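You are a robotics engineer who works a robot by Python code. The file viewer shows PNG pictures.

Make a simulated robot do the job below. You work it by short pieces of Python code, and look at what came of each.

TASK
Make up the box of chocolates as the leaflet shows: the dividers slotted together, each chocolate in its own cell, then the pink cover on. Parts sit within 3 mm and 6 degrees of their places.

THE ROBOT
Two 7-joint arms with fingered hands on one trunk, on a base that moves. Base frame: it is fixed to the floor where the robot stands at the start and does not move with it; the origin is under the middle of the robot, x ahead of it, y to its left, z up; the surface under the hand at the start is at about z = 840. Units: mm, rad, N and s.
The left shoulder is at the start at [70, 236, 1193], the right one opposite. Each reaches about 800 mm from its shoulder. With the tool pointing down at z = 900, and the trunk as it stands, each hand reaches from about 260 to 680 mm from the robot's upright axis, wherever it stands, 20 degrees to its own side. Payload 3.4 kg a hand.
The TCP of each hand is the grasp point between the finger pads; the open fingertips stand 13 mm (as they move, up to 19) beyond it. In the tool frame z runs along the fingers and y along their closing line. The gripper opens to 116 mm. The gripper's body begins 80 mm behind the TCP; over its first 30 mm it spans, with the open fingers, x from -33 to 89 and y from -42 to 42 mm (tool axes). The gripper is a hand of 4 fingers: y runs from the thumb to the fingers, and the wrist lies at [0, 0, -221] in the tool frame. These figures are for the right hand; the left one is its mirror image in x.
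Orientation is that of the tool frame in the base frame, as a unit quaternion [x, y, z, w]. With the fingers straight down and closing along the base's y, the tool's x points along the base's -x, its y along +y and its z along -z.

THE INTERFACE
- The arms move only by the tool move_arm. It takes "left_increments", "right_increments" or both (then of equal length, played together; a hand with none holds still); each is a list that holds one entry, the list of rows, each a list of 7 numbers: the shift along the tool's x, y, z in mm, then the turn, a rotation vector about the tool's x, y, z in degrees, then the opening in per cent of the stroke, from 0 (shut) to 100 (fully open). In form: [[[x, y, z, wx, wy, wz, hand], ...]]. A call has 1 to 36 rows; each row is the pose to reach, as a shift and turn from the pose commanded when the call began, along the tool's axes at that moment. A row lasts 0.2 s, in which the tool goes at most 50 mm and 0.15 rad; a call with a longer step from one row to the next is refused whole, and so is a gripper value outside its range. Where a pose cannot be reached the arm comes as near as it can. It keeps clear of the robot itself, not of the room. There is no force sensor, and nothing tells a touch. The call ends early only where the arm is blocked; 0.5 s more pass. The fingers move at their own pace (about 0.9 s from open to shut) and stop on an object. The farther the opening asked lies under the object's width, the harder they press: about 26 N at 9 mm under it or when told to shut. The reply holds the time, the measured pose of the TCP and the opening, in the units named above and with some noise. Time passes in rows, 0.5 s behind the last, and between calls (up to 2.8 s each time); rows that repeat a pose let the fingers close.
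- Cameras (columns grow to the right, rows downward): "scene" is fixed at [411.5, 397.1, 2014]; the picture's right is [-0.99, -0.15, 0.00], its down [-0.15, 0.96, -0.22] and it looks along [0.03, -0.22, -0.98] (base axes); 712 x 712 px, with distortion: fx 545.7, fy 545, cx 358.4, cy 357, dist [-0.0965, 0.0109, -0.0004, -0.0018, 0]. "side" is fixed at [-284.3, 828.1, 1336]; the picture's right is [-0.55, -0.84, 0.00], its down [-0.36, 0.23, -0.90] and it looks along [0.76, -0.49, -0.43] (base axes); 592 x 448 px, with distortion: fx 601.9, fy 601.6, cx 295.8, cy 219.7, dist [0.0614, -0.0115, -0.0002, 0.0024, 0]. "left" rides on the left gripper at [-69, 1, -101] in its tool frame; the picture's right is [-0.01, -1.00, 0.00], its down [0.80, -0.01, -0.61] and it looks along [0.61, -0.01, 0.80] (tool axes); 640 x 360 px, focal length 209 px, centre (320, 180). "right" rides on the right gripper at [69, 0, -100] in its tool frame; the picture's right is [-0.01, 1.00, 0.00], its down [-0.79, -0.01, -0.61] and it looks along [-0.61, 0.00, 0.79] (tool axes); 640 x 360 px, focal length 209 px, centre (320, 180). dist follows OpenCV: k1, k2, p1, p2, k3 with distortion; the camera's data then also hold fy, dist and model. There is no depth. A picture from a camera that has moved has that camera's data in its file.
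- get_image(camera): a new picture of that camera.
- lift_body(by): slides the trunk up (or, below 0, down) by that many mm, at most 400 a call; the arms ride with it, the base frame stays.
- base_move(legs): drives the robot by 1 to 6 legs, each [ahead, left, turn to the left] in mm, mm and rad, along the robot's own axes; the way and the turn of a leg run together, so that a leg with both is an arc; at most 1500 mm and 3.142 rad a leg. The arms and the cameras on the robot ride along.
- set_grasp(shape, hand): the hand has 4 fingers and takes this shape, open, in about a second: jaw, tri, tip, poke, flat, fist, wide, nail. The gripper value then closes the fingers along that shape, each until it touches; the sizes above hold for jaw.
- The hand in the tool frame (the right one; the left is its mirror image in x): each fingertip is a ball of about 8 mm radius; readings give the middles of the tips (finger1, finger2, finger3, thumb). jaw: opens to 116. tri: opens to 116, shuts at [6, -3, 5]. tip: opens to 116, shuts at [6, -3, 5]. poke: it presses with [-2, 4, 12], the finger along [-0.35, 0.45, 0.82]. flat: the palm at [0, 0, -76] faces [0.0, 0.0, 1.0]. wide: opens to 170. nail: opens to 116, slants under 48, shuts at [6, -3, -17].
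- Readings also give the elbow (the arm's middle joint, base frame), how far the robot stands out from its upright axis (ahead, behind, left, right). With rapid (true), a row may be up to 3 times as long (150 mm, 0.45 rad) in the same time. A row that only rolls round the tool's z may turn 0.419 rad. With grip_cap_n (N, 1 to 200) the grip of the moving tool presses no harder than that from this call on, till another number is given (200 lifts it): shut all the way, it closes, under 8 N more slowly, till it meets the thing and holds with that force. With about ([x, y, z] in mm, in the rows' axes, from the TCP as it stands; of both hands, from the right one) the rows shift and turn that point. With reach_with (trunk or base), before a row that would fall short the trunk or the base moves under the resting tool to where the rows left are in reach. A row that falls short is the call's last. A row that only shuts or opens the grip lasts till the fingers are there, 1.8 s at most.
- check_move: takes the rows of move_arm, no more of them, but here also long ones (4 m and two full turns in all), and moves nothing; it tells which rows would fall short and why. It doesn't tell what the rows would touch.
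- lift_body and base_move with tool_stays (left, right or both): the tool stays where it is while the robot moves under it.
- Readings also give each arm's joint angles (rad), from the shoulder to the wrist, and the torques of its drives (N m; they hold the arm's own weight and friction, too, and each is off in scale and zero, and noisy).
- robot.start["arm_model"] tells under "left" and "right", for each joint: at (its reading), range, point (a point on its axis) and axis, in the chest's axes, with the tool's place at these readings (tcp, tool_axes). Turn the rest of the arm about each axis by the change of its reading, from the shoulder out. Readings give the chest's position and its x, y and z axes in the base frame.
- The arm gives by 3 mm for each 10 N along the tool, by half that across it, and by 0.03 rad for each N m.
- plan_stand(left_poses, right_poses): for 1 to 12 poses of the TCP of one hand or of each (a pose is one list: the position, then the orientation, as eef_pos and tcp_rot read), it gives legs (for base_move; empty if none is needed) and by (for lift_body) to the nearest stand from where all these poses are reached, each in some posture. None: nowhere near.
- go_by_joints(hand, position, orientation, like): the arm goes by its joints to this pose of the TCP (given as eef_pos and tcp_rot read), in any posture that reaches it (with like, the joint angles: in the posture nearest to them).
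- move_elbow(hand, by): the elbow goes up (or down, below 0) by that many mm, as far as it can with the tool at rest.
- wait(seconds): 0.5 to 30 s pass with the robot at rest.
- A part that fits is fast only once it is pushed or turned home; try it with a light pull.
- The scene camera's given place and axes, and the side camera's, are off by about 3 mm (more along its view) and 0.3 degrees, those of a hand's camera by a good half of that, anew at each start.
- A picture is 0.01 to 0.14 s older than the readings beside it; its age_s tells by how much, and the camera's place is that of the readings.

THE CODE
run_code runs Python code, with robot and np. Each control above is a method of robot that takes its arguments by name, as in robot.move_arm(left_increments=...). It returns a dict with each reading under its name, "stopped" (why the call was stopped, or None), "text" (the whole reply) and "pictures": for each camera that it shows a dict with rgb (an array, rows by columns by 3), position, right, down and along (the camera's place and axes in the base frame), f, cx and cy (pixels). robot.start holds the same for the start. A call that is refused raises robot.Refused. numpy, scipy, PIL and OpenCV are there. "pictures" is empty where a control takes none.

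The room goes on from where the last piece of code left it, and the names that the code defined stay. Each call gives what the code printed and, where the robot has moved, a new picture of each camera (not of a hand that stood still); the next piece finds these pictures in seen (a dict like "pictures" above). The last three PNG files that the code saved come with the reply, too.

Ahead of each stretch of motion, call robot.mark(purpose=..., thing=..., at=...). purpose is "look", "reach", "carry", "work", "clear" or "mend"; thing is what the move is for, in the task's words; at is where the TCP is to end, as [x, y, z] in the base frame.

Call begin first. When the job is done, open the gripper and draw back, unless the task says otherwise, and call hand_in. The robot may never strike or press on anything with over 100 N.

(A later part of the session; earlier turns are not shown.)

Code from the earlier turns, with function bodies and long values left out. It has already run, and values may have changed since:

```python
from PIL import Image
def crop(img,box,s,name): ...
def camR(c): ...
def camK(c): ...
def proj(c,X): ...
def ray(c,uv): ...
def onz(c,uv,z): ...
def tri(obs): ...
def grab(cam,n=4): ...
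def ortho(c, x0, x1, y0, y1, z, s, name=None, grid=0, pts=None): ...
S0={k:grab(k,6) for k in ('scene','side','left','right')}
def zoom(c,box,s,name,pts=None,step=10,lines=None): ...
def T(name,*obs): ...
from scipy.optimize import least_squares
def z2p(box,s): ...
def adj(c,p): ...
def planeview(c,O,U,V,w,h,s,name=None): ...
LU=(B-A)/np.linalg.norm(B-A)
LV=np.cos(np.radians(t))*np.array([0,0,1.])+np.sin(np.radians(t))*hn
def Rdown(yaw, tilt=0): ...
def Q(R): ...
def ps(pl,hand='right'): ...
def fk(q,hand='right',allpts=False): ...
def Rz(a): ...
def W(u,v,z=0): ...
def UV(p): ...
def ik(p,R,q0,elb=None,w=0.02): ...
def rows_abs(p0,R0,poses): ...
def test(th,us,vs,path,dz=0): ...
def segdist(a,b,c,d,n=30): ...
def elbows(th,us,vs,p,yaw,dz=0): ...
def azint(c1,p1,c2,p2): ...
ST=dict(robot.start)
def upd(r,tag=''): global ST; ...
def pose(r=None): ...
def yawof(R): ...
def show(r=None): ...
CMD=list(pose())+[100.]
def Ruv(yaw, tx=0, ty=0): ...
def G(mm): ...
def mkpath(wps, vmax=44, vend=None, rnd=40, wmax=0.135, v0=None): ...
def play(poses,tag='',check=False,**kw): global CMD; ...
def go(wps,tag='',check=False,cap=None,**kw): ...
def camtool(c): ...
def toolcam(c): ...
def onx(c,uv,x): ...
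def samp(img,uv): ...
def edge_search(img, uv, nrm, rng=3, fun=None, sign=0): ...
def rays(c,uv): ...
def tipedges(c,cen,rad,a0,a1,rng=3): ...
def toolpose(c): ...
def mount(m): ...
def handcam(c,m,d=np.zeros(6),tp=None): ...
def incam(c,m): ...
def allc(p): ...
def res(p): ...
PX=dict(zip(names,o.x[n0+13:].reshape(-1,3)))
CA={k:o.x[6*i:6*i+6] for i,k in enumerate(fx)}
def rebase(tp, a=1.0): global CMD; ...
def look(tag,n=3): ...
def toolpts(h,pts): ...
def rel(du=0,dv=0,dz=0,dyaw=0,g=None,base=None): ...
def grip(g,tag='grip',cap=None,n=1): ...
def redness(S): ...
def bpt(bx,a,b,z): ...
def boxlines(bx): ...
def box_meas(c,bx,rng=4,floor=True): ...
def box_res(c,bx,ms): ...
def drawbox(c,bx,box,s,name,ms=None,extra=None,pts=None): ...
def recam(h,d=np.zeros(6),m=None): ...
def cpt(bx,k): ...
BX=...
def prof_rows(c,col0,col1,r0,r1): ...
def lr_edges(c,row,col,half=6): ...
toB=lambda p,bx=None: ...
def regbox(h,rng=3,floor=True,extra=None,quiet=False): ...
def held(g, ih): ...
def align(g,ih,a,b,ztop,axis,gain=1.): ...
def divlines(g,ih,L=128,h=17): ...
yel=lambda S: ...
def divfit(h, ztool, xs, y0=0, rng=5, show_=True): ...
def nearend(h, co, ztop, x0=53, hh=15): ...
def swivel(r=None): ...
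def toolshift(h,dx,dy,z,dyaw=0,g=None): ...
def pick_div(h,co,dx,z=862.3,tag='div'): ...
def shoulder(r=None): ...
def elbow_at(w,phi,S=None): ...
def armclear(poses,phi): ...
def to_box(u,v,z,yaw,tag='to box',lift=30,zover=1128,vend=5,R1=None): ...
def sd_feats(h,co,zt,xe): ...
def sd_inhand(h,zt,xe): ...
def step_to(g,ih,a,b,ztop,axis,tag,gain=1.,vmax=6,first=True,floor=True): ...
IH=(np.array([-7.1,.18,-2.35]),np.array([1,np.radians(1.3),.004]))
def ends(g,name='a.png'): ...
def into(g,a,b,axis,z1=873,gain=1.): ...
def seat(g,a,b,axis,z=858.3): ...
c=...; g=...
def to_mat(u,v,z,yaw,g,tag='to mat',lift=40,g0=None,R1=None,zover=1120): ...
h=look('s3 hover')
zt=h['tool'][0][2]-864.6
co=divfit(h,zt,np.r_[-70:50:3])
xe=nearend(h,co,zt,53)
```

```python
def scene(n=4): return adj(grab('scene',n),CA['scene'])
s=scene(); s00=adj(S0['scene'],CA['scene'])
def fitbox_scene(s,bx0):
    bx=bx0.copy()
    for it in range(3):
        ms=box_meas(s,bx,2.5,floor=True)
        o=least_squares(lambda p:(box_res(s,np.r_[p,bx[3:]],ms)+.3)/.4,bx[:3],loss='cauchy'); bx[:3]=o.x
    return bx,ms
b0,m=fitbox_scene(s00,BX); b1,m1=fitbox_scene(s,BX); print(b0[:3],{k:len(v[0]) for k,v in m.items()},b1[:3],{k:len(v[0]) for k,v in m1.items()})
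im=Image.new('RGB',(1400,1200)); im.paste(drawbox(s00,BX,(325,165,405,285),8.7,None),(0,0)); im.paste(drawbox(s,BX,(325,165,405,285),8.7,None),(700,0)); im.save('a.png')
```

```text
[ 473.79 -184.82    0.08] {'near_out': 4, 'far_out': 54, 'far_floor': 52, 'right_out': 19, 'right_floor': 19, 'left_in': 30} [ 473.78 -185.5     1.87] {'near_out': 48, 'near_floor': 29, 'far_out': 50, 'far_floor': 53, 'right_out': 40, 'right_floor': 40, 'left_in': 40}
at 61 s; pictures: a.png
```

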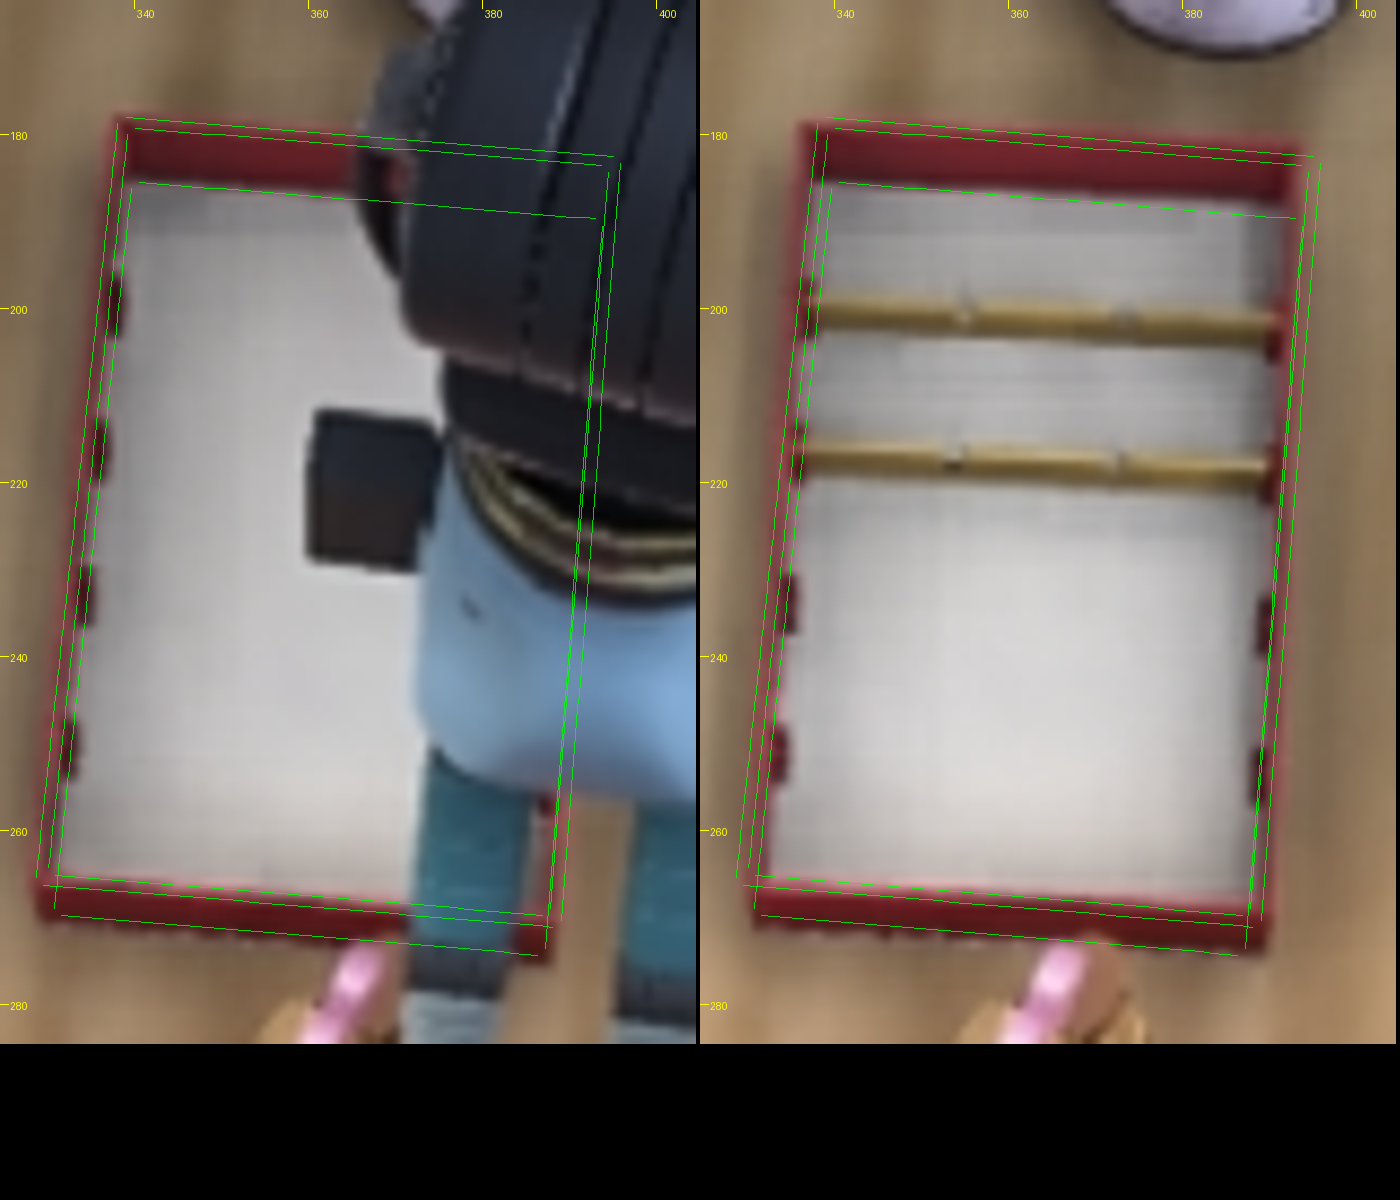

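```python
SB=b0[:3]-BX[:3]
def track_box():
    s=scene(3); bx=BX.copy(); bx[:3]+=SB; b,m=fitbox_scene(s,bx); n=sum(len(v[0]) for v in m.values())
    print('   box by scene',b[:3]-SB,'was',BX[:3],'n',n)
    if n>150: BX[:3]=b[:3]-SB
    return s
BX[:3]=b1[:3]-SB; print(BX)
hc=pick_div(h,co,xe-52.3)
IH=sd_inhand(hc,hc['tool'][0][2]-864.6,53)
def boxuv(a,b): return UV(bpt(BX,a,b,0))[:2]
robot.mark(purpose='carry',thing='short divider',at=bpt(BX,-11,21.5,858).tolist())
u,v=boxuv(IH[0][0],21.5)
r=to_box(u,v+1.5,903,BX[2])
g=regbox(look('slot2 hover'),rng=4)
IH=sd_inhand(g,IH[0][2],IH[0][0]+64)
align(g,IH,0,21.5,893,0)
drawbox(g,BX,(70,30,520,260),3.3,'a.png',g['ms'],divlines(g,IH,h=15))
```

```text
[ 473.11 -185.34    1.63   67.35  110.45    2.95  874.03  845.83]
[down] rows 5  meas-cmd uvz [-0.16  0.51  1.41] rot(deg,uvz) [-0.24  0.09 -0.01] open 14.7 stopped None
[close] rows 1  meas-cmd uvz [-0.26  0.51  1.91] rot(deg,uvz) [-0.16  0.01  0.07] open 0.0 stopped None
   look div closed tool uvz [577.19 517.58 862.43] yaw 89.58 lean [ 0.09 -0.18] -cmd [0.34 0.13 1.64]
   divfit n 15/23 y(0)=0.29 yaw -0.09 deg width 3.55
   in hand x0 -12.30 z 0.90 pitch 1.59 res [-0.29 -0.08  0.82 -0.51  0.97]
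   arm-stack axis distance 132, swivel -12
[to box] rows 31  meas-cmd uvz [ 0.91 -1.95  1.1 ] rot(deg,uvz) [ 0.23 -0.    0.26] open 1.2 stopped None
   look slot2 hover tool uvz [ 461.36 -164.77  903.2 ] yaw 1.81 lean [-0.   0.2] -cmd [ 1.17 -2.07  0.2 ]
   reg d [-0.83  1.   -0.52 -0.04  0.12 -0.28] n {'near_in': 26, 'far_out': 11, 'far_floor': 7, 'right_out': 37, 'right_floor': 31, 'left_out': 21, 'left_floor': 17} res 0.21 
   tool in box [-11.95  21.92 902.68] yaw -0.10 lean [-0.12  0.17]
   divfit n 16/24 y(0)=0.29 yaw -0.19 deg width 2.96
   in hand x0 -10.60 z -0.44 pitch -0.68 res [ 0.09  0.15 -0.21  0.   -0.41]
   held centre [ -1.35  22.23 903.1 ] ang err -0.10 pitch 0.79 -> shift [  1.35  -0.73 -10.1 ]
at 71 s; pictures: scene, right, side, a.png
```

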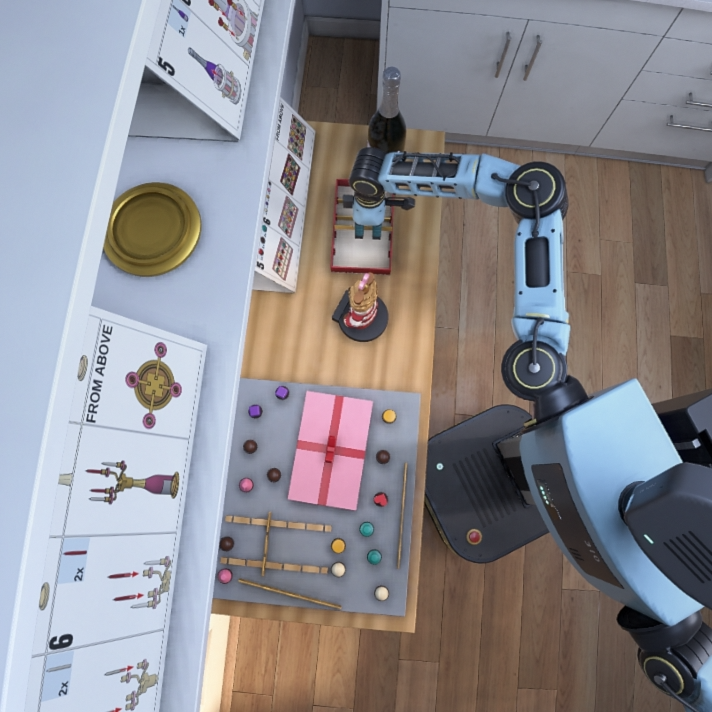

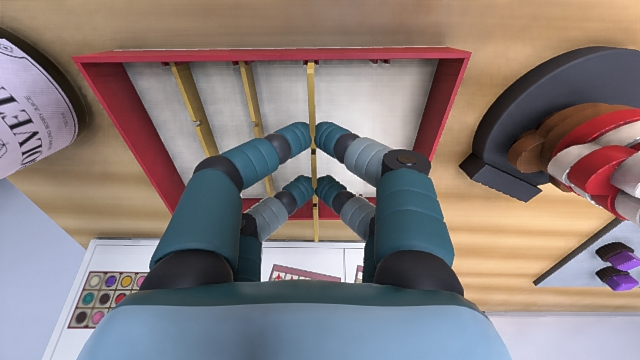

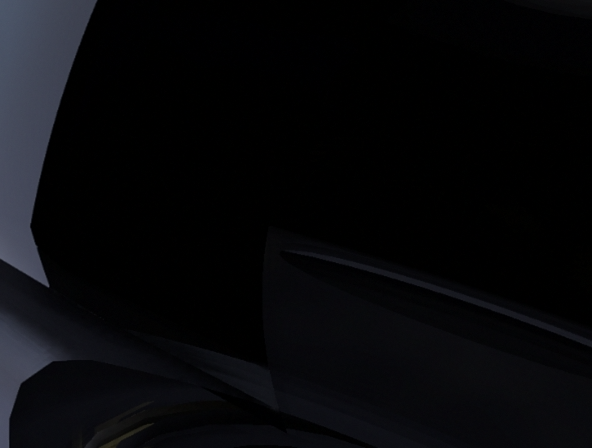

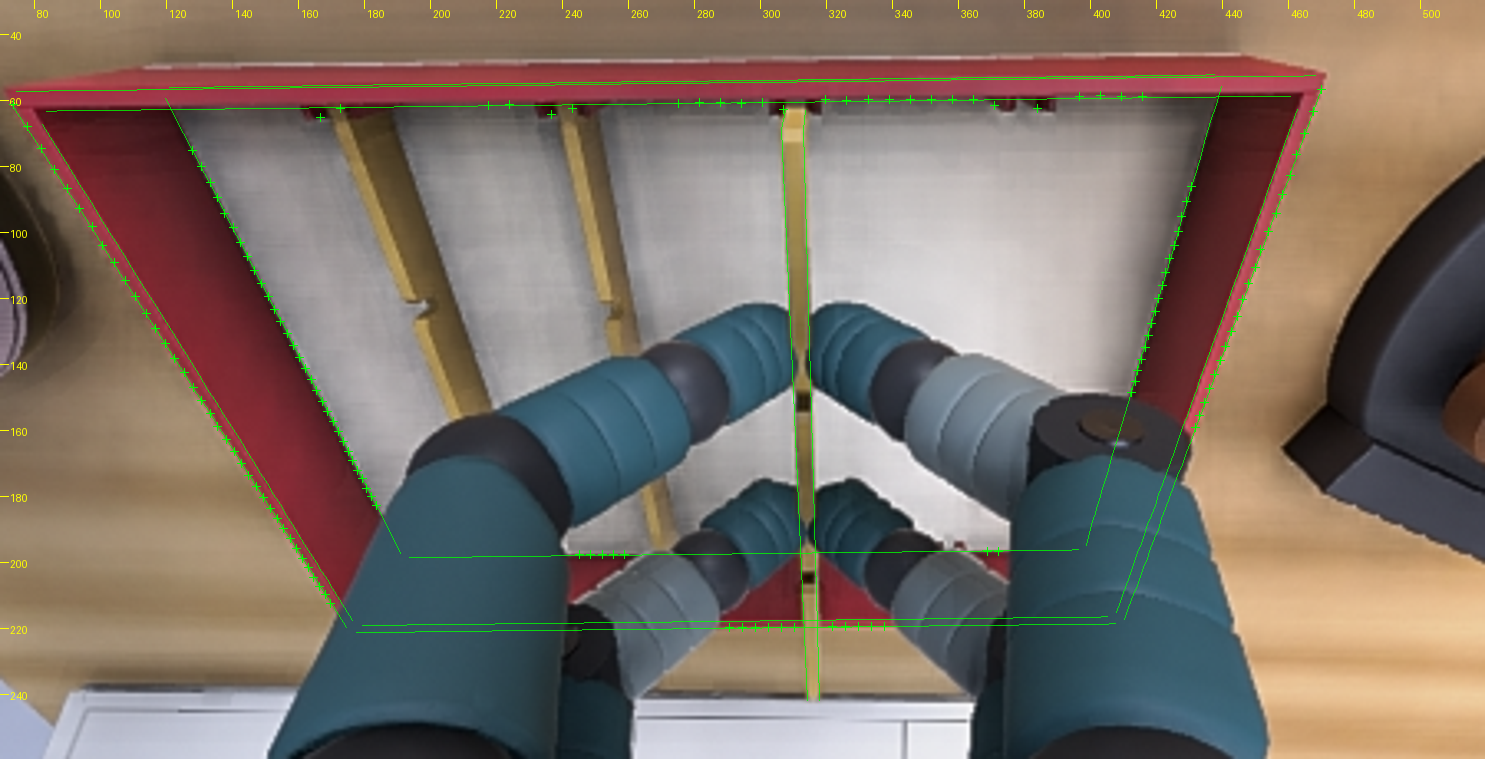

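```python
FA=lambda g,name:planeview(g,PX['leaf_l']+LU*305+LV*20,LU,LV,120,85,11,name)
FA(g,'c.png')
IH=(np.array([-10.6,IH[0][1],-1.0]),np.array([1,IH[1][1],0]))
g=step_to(g,IH,0,21.5,892.5,0,'over wall',gain=.8); ends(g,'a.png')
c,d=held(g,IH); print(c)
if abs(c[0])<1.2:
    g=step_to(g,IH,0,21.5,880.5,0,'over ribs',gain=.7); ends(g,'b.png'); align(g,IH,0,21.5,880,0)
```

```text
held centre [ -1.35  22.22 903.66] ang err -0.10 pitch 0.12 -> shift [  1.35  -0.72 -11.16]
[over wall] rows 4  meas-cmd uvz [-0.5  -1.6  -1.34] rot(deg,uvz) [ 0.23 -0.    0.34] open 1.2 stopped None
   look over wall tool uvz [ 461.04 -164.94  891.05] yaw 1.84 lean [-0.04  0.16] -cmd [-0.25 -1.7  -0.79]
   reg d [ 0.29  1.17  0.25 -0.08  0.18 -0.19] n {'near_in': 31, 'far_out': 15, 'far_floor': 3, 'right_out': 37, 'right_floor': 33, 'left_out': 24, 'left_floor': 17} res 0.20 
   tool in box [-11.16  21.9  891.31] yaw 0.02 lean [-0.22  0.09]
[ -0.56  22.22 892.27]
   held centre [ -0.56  22.22 892.27] ang err -0.21 pitch 0.22 -> shift [  0.56  -0.72 -11.77]
[over ribs] rows 4  meas-cmd uvz [-1.02 -1.43 -0.37] rot(deg,uvz) [ 0.23  0.11 -0.09] open 1.2 stopped None
   look over ribs tool uvz [ 460.67 -164.93  879.92] yaw 1.33 lean [-0.12  0.14] -cmd [-1.02 -1.22 -0.15]
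   reg d [ 1.16  1.34 -0.58 -0.02  0.19 -0.29] n {'near_in': 22, 'far_out': 21, 'far_floor': 9, 'right_out': 30, 'right_floor': 33, 'left_out': 27, 'left_floor': 14} res 0.26 
   tool in box [-10.65  22.07 879.35] yaw -0.59 lean [-0.31  0.13]
   held centre [ -0.04  22.28 880.29] ang err 0.40 pitch 0.30 -> shift [ 0.04 -0.78 -0.29]
at 73 s; pictures: scene, right, side, c.png, a.png, b.png
```

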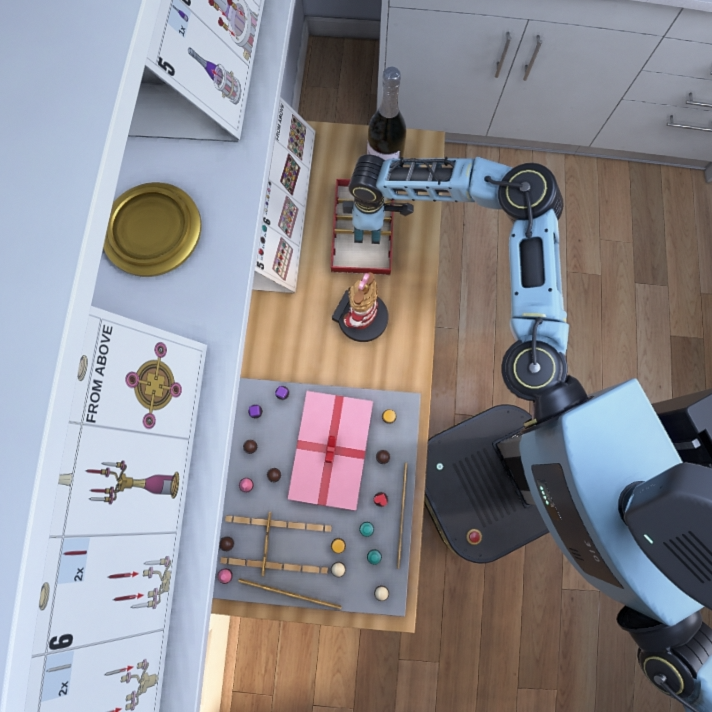

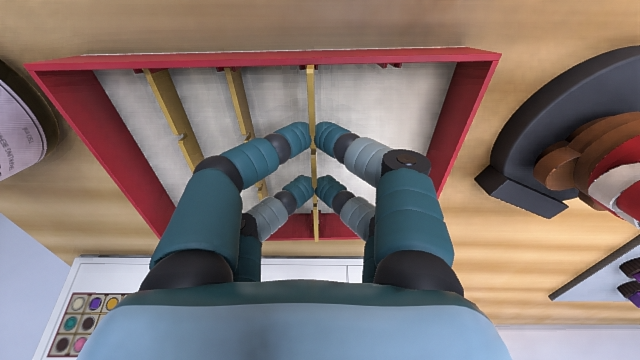

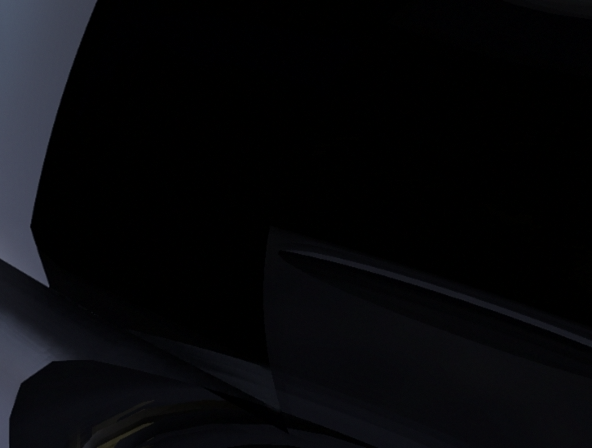

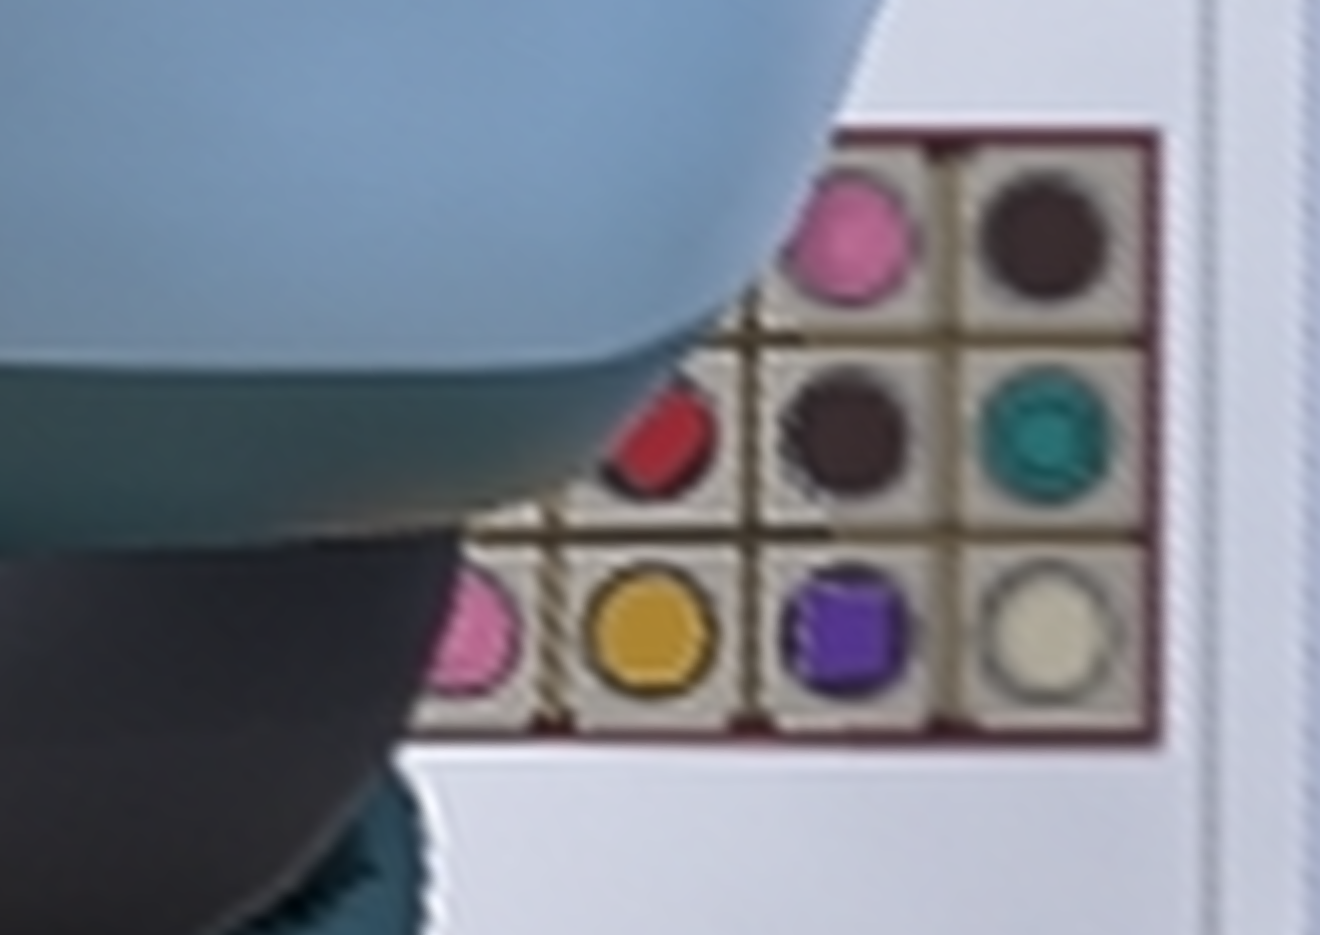

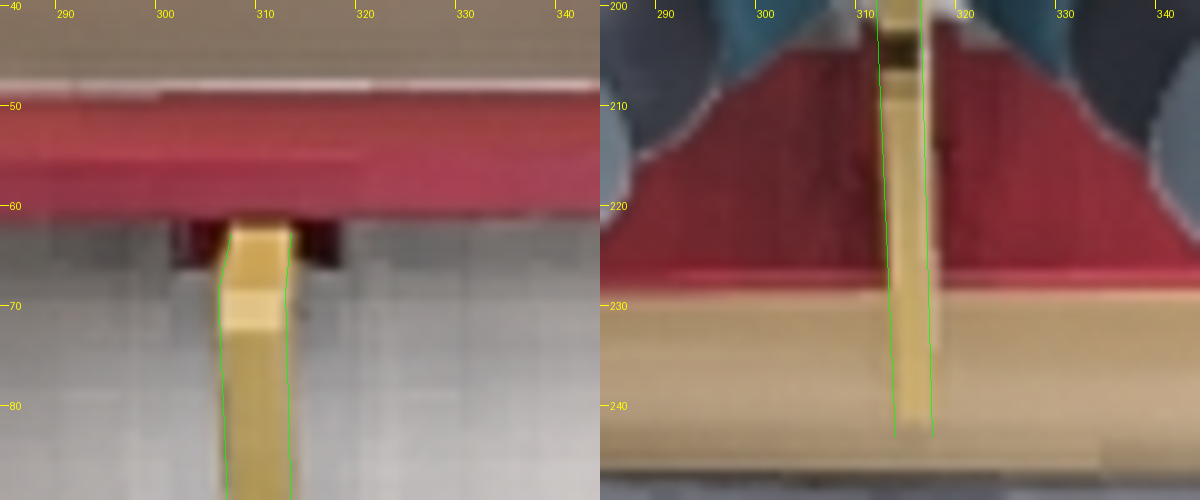

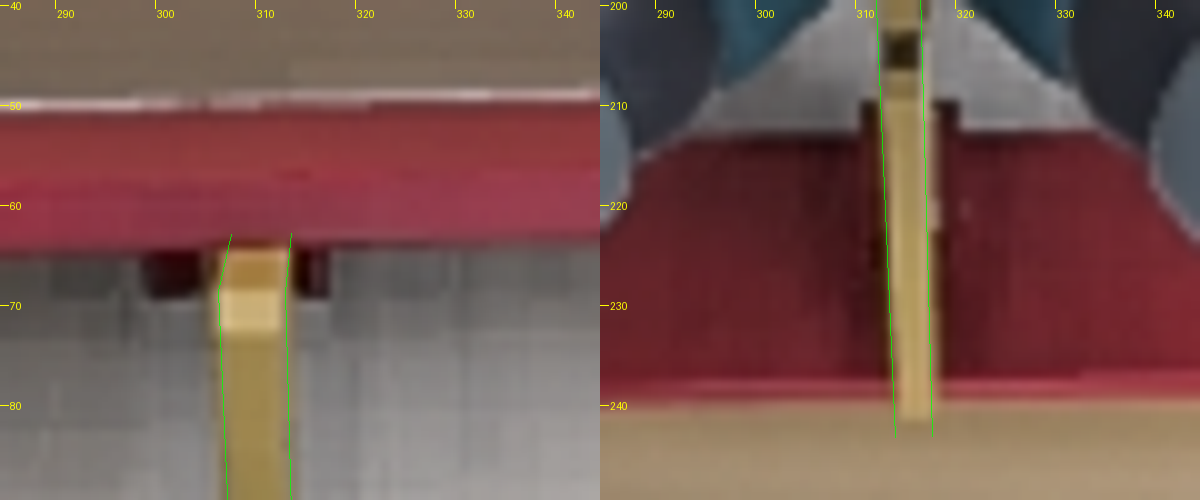

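```python
g,c=into(g,0,21.5,0,z1=872); ends(g,'a.png')
if c[2]<873.5 and abs(c[1]-21.5)<1.0:
    g,c=seat(g,0,21.5,0); ends(g,'b.png')
```

```text
held centre [ -0.04  22.28 880.29] ang err 0.40 pitch 0.30 -> shift [ 0.04 -0.78 -8.29]
[into slots] rows 4  meas-cmd uvz [ 1.03 -1.91  0.72] rot(deg,uvz) [0.35 0.11 0.09] open 1.2 stopped None
[-1.54, 3.45, 4.45, -1.15, 0.05, 0.15, -0.03]
   look into slots tool uvz [ 462.96 -166.18  872.26] yaw 1.81 lean [-0.13  0.22] -cmd [ 1.2  -1.63  0.48]
   reg d [-0.41  1.05 -0.48 -0.01  0.32 -0.27] n {'near_in': 21, 'far_out': 21, 'far_floor': 9, 'right_out': 30, 'right_floor': 34, 'left_out': 28, 'left_floor': 17} res 0.22 
   tool in box [ -9.97  20.5  871.78] yaw -0.08 lean [-0.44  0.23]
   held [  0.63  20.8  872.71]
   held centre [  0.63  20.8  872.71] ang err -0.11 pitch 0.44 -> shift [ -0.63   0.7  -14.41]
[seat] rows 5  meas-cmd uvz [ 0.16 -0.58  1.12] rot(deg,uvz) [ 0.23 -0.   -0.09] open 1.2 stopped None
[-1.41, 2.65, 3.95, -0.59, 0.23, 0.08, -0.05]
   look seated tool uvz [ 461.62 -164.58  858.93] yaw 1.77 lean [0.03 0.15] -cmd [ 0.19 -0.37  1.55]
   reg d [ 0.48  0.24 -0.14 -0.    0.21 -0.3 ] n {'near_in': 26, 'far_out': 23, 'far_floor': 14, 'right_out': 29, 'right_floor': 35, 'left_out': 29, 'left_floor': 19} res 0.30 
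   tool in box [-10.4   21.31 858.79] yaw -0.16 lean [-0.19  0.16]
   held [  0.2   21.6  859.76]
at 76 s; pictures: scene, right, side, a.png, b.png
```

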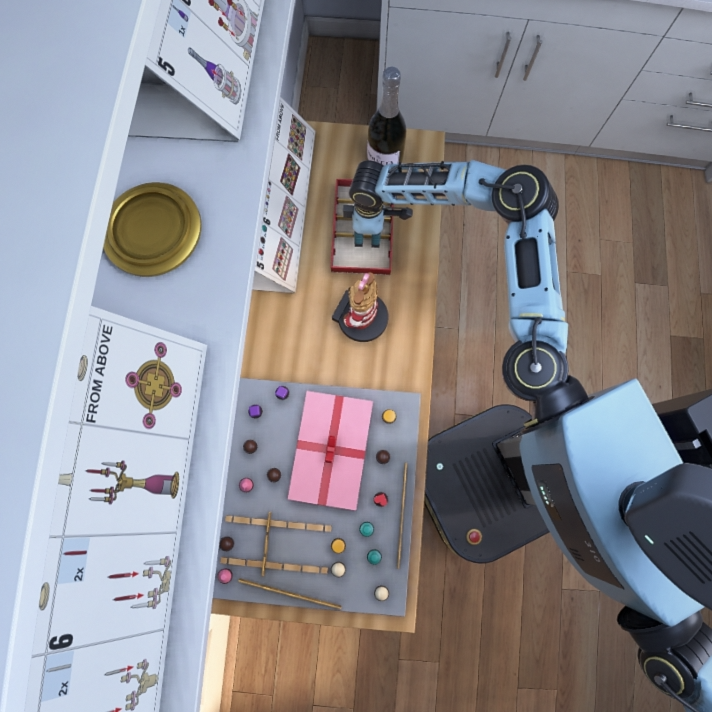

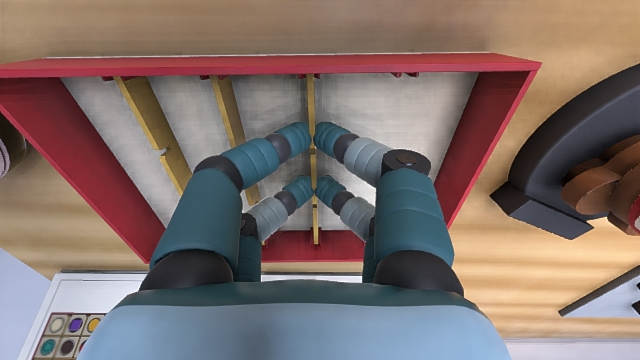

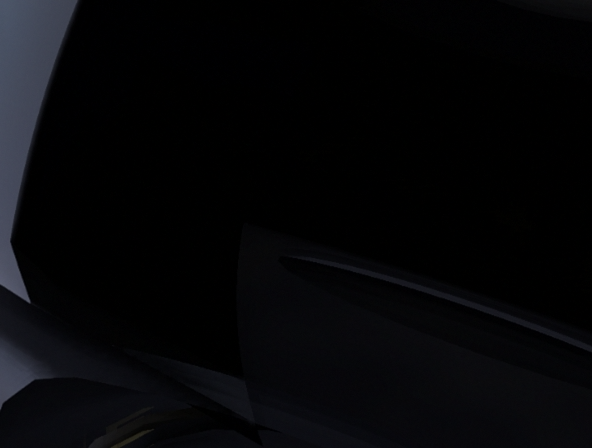

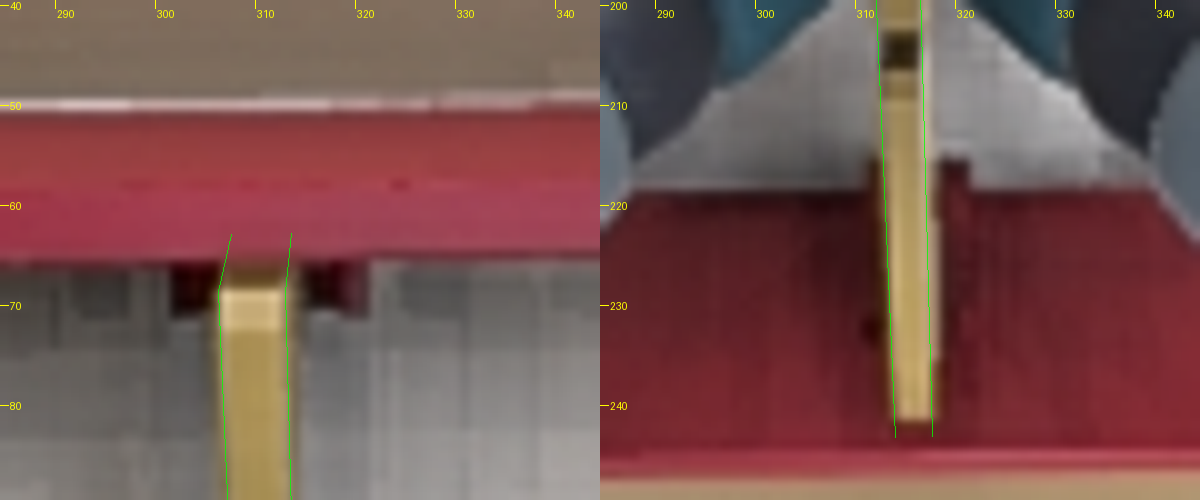

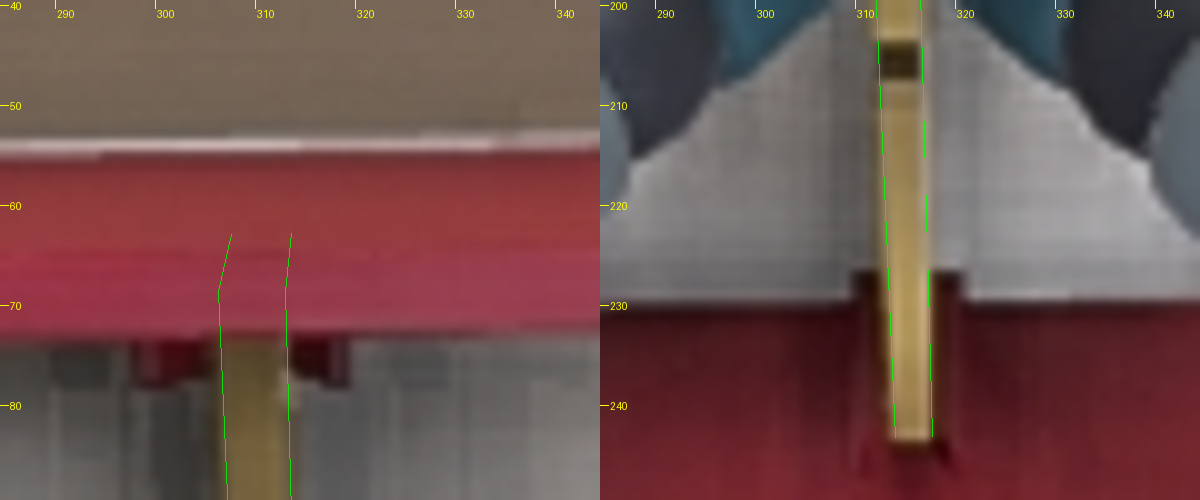

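```python
robot.mark(purpose='clear',thing='short divider',at=(CMD[0]+[0,0,50]).tolist())
grip(G(14),'open'); hh=look('opened',1)
robot.mark(purpose='reach',thing='short divider',at=W(612,516,862).tolist())
r=to_mat(613.5,517.5,887,89.8,G(15))
h=look('s4 hover'); zt=h['tool'][0][2]-864.6
co=divfit(h,zt,np.r_[-70:50:3]); xe=nearend(h,co,zt,53); print(xe)
s=track_box(); drawbox(s,BX,(325,165,405,285),8,'a.png')
```

```text
[open] rows 1  meas-cmd uvz [ 0.28 -1.89  1.02] rot(deg,uvz) [0.12 0.11 0.03] open 13.0 stopped None
   look opened tool uvz [ 461.87 -165.61  858.3 ] yaw 1.76 lean [-0.14  0.08] -cmd [ 0.44 -1.4   0.92]
   arm-stack axis distance 123
[to mat] rows 31  meas-cmd uvz [-1.64 -1.29  0.2 ] rot(deg,uvz) [-0.17 -0.16  0.1 ] open 13.5 stopped None
   swivel -11 elbow [ 441.  262. 1135.]
   look s4 hover tool uvz [611.63 516.37 886.98] yaw 89.87 lean [ 0.18 -0.18] -cmd [-1.87 -1.13 -0.02]
   divfit n 35/40 y(0)=-0.64 yaw 0.05 deg width 3.38
52.23527446839863
   box by scene [ 472.95 -185.34    1.75] was [ 473.11 -185.34    1.63] n 300
at 85 s; pictures: scene, right, side, a.png
```

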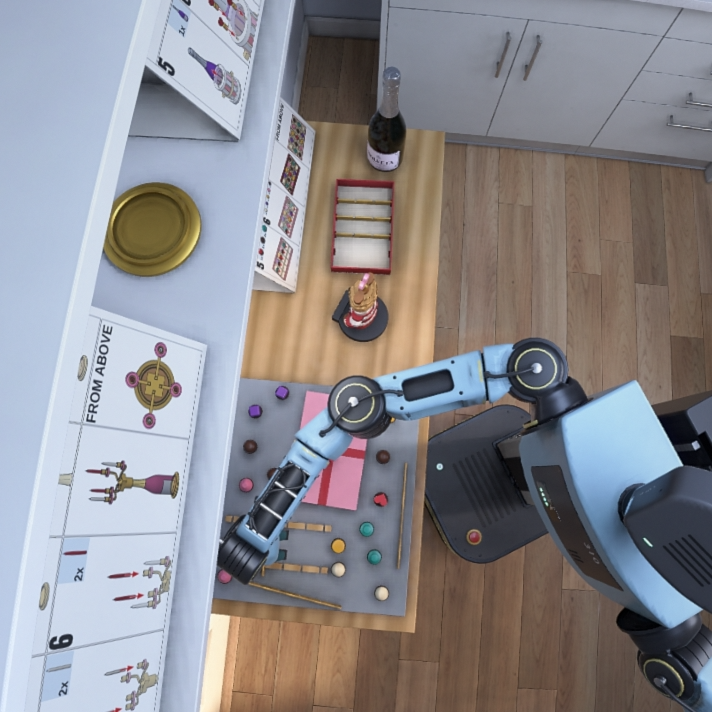

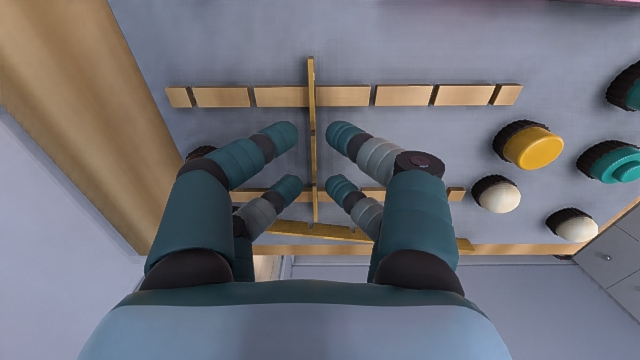

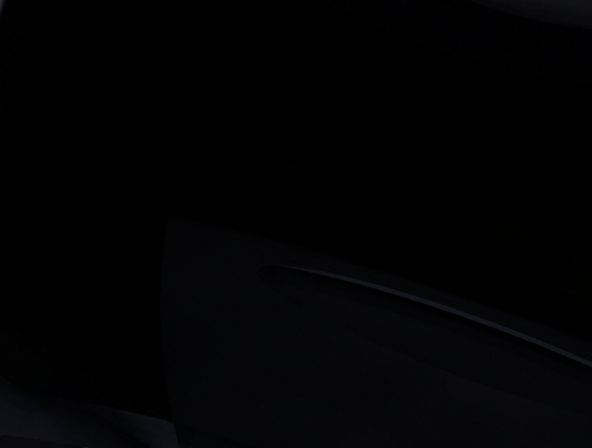

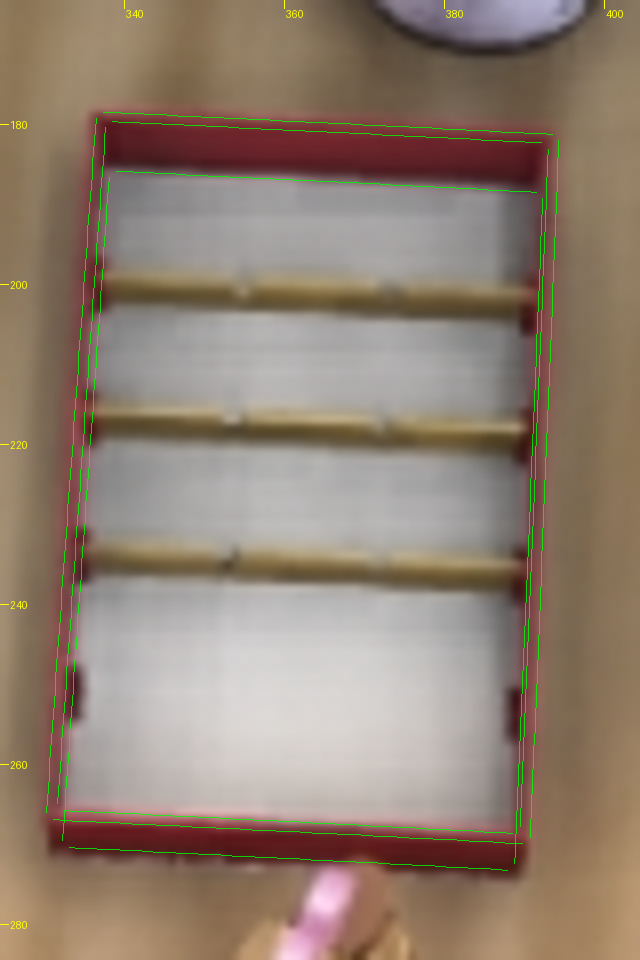

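```python
hc=pick_div(h,co,xe-52.3)
robot.mark(purpose='carry',thing='short divider',at=bpt(BX,-11,64.5,858).tolist())
u,v=boxuv(-11,64.5)
r=to_box(u,v+1,902,BX[2])
g=regbox(look('slot1 hover'),rng=4)
IH=sd_inhand(g,hc['tool'][0][2]-864.2,53)
align(g,IH,0,64.5,893,0)
drawbox(g,BX,(0,30,450,260),3.3,'a.png',g['ms'],divlines(g,IH,h=15)); FA(g,'b.png')
```

```text
[down] rows 5  meas-cmd uvz [-1.11 -0.24  0.38] rot(deg,uvz) [-0.17 -0.16  0.15] open 13.5 stopped None
[close] rows 1  meas-cmd uvz [-1.14 -0.74 -0.02] rot(deg,uvz) [-0.25 -0.07  0.15] open 0.0 stopped None
   look div closed tool uvz [613.65 517.89 862.06] yaw 89.86 lean [ 0.14 -0.2 ] -cmd [-0.79  0.33 -0.25]
   arm-stack axis distance 141, swivel -10
[to box] rows 30  meas-cmd uvz [-0.97 -1.54 -0.6 ] rot(deg,uvz) [ 0.11 -0.    0.14] open 0.0 stopped None
   look slot1 hover tool uvz [ 459.83 -122.46  900.88] yaw 1.91 lean [0.02 0.1 ] -cmd [-0.16 -2.25 -1.12]
   reg d [-0.06  0.97  0.4  -0.1   0.15 -0.08] n {'near_in': 15, 'far_out': 22, 'far_floor': 14, 'right_out': 29, 'right_floor': 38, 'left_out': 21, 'left_floor': 3} res 0.28 
   tool in box [-11.22  64.23 901.27] yaw 0.08 lean [-0.14  0.01]
   divfit n 18/25 y(0)=0.25 yaw -0.27 deg width 2.99
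   in hand x0 -8.86 z -2.93 pitch 0.08 res [-0.01 -0.04 -0.    0.05  0.05]
   held centre [ -2.36  64.54 904.18] ang err -0.35 pitch 0.05 -> shift [  2.36  -0.04 -11.18]
at 94 s; pictures: scene, right, side, a.png, b.png
```

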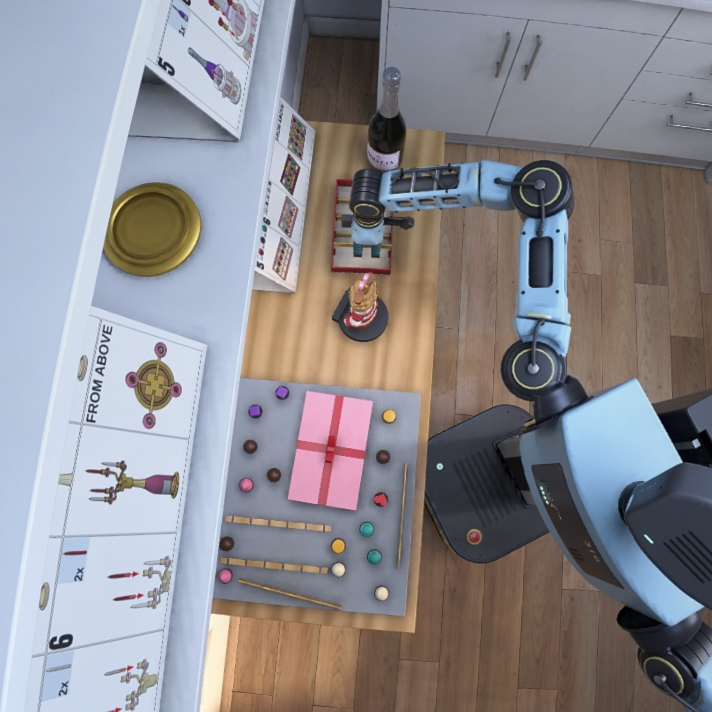

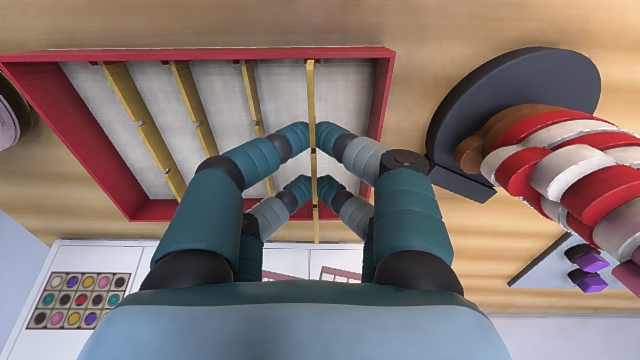

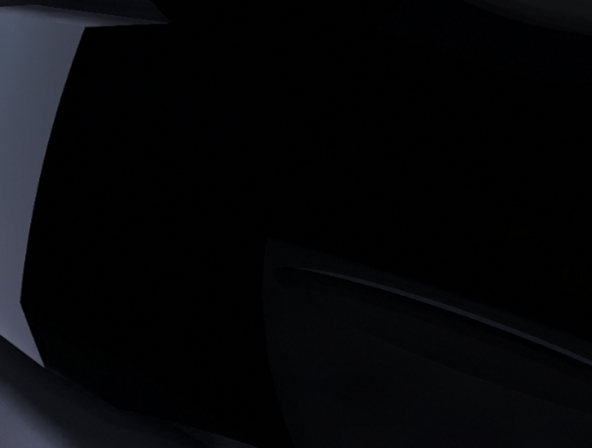

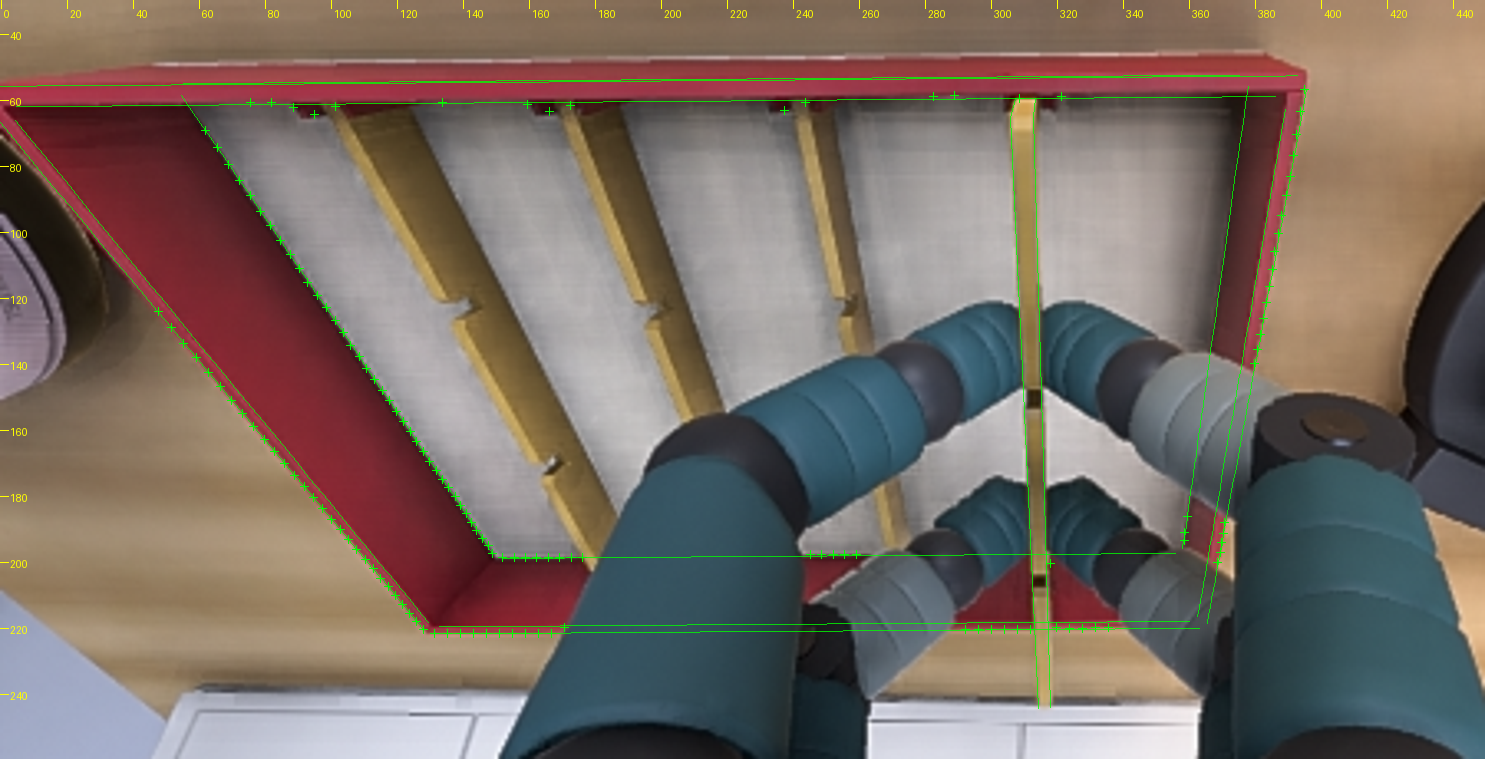

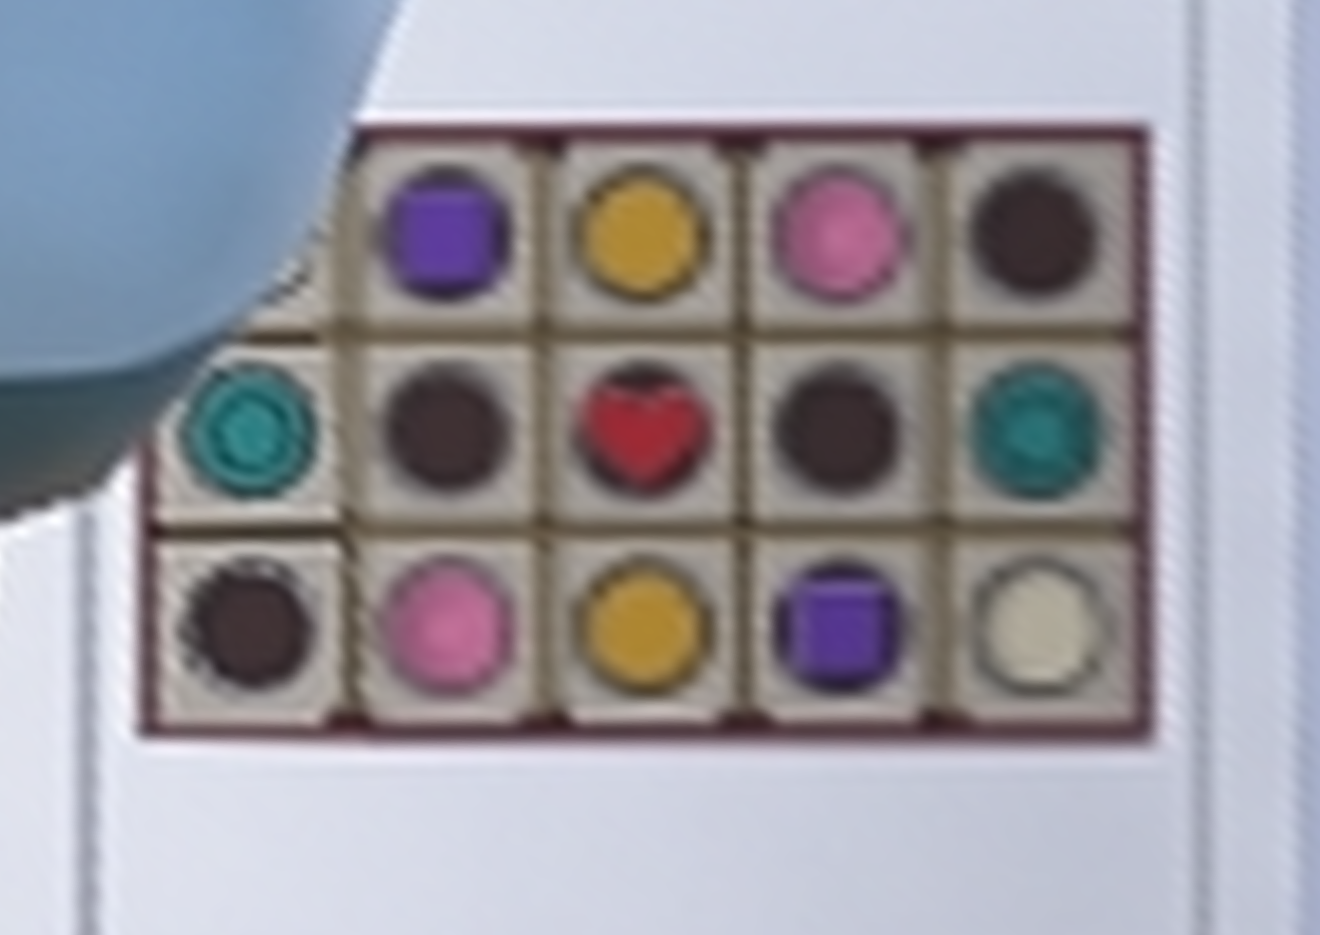

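```python
g=step_to(g,IH,0,64.5,892.5,0,'over wall',gain=.8)
c,d=held(g,IH); print(c)
assert abs(c[0])<1.2
g=step_to(g,IH,0,64.5,880.5,0,'over ribs',gain=.7); ends(g,'a.png'); c,d=held(g,IH); print(c)
assert abs(c[1]-64.5)<1.6 and c[2]<882
g,c=into(g,0,64.5,0,z1=872,gain=.8); ends(g,'b.png')
if c[2]<873.5 and abs(c[1]-64.5)<1.0:
    g,c=seat(g,0,64.5,0); ends(g,'c.png')
```

```text
held centre [ -2.36  64.54 904.18] ang err -0.35 pitch 0.05 -> shift [  2.36  -0.04 -11.68]
[over wall] rows 4  meas-cmd uvz [-1.33 -1.41 -0.12] rot(deg,uvz) [ 0.    0.   -0.15] open 0.0 stopped None
   look over wall tool uvz [ 461.08 -121.44  890.01] yaw 1.40 lean [-0.04 -0.01] -cmd [-0.8  -1.3  -0.32]
   reg d [ 0.48  0.85 -0.01 -0.01  0.24 -0.08] n {'near_in': 18, 'far_out': 26, 'far_floor': 11, 'right_out': 28, 'right_floor': 37, 'left_out': 15} res 0.28 
   tool in box [ -9.42  65.07 890.  ] yaw -0.43 lean [-0.28  0.  ]
[ -0.54  65.3  892.88]
   held centre [ -0.54  65.3  892.88] ang err 0.15 pitch 0.20 -> shift [  0.54  -0.8  -12.38]
[over ribs] rows 4  meas-cmd uvz [ 0.93 -1.6  -1.14] rot(deg,uvz) [ 0.    0.   -0.14] open 0.0 stopped None
   look over ribs tool uvz [ 463.3  -122.31  876.66] yaw 1.44 lean [0.01 0.01] -cmd [ 1.04 -1.6  -1.28]
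   reg d [-0.66  0.69  0.53 -0.02  0.33 -0.04] n {'near_in': 13, 'far_out': 30, 'far_floor': 15, 'right_out': 28, 'right_floor': 38, 'left_out': 14} res 0.26 
   tool in box [ -8.36  64.02 877.19] yaw -0.35 lean [-0.33  0.01]
[  0.52  64.26 880.07]
   held centre [  0.52  64.26 880.07] ang err 0.07 pitch 0.24 -> shift [-0.52  0.24 -8.07]
[into slots] rows 4  meas-cmd uvz [ 0.65 -1.83 -0.28] rot(deg,uvz) [ 0.    0.11 -0.32] open 0.0 stopped None
[-1.06, 3.68, 4.52, -0.81, 0.13, 0.1, -0.06]
   look into slots tool uvz [ 461.74 -122.02  869.  ] yaw 1.36 lean [-0.18  0.  ] -cmd [-0.11 -1.49 -0.88]
   reg d [ 0.22  0.41 -0.29 -0.04  0.17 -0.  ] n {'near_in': 13, 'far_out': 32, 'far_floor': 16, 'right_out': 25, 'right_floor': 38, 'left_out': 13, 'left_floor': 3} res 0.26 
   tool in box [ -9.04  64.04 868.71] yaw -0.39 lean [-0.35 -0.03]
   held [ -0.16  64.28 871.58]
   held centre [ -0.16  64.28 871.58] ang err 0.12 pitch 0.27 -> shift [  0.16   0.22 -13.28]
[seat] rows 5  meas-cmd uvz [-0.5  -1.37  0.7 ] rot(deg,uvz) [-0.23 -0.23  0.08] open 0.0 stopped None
[-2.38, 2.52, 3.32, 0.49, 0.45, 0.15, -0.04]
   look seated tool uvz [ 461.66 -121.33  857.34] yaw 1.79 lean [ 0.23 -0.31] -cmd [-0.27 -0.9   0.74]
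   reg d [ 0.23  0.05 -0.16 -0.12  0.23 -0.04] n {'near_in': 13, 'far_out': 33, 'far_floor': 21, 'right_out': 21, 'right_floor': 33, 'left_out': 11} res 0.26 
   tool in box [ -9.11  64.37 857.18] yaw 0.01 lean [-0.   -0.41]
   held [ -0.24  64.69 860.11]
at 99 s; pictures: scene, right, side, a.png, b.png, c.png
```

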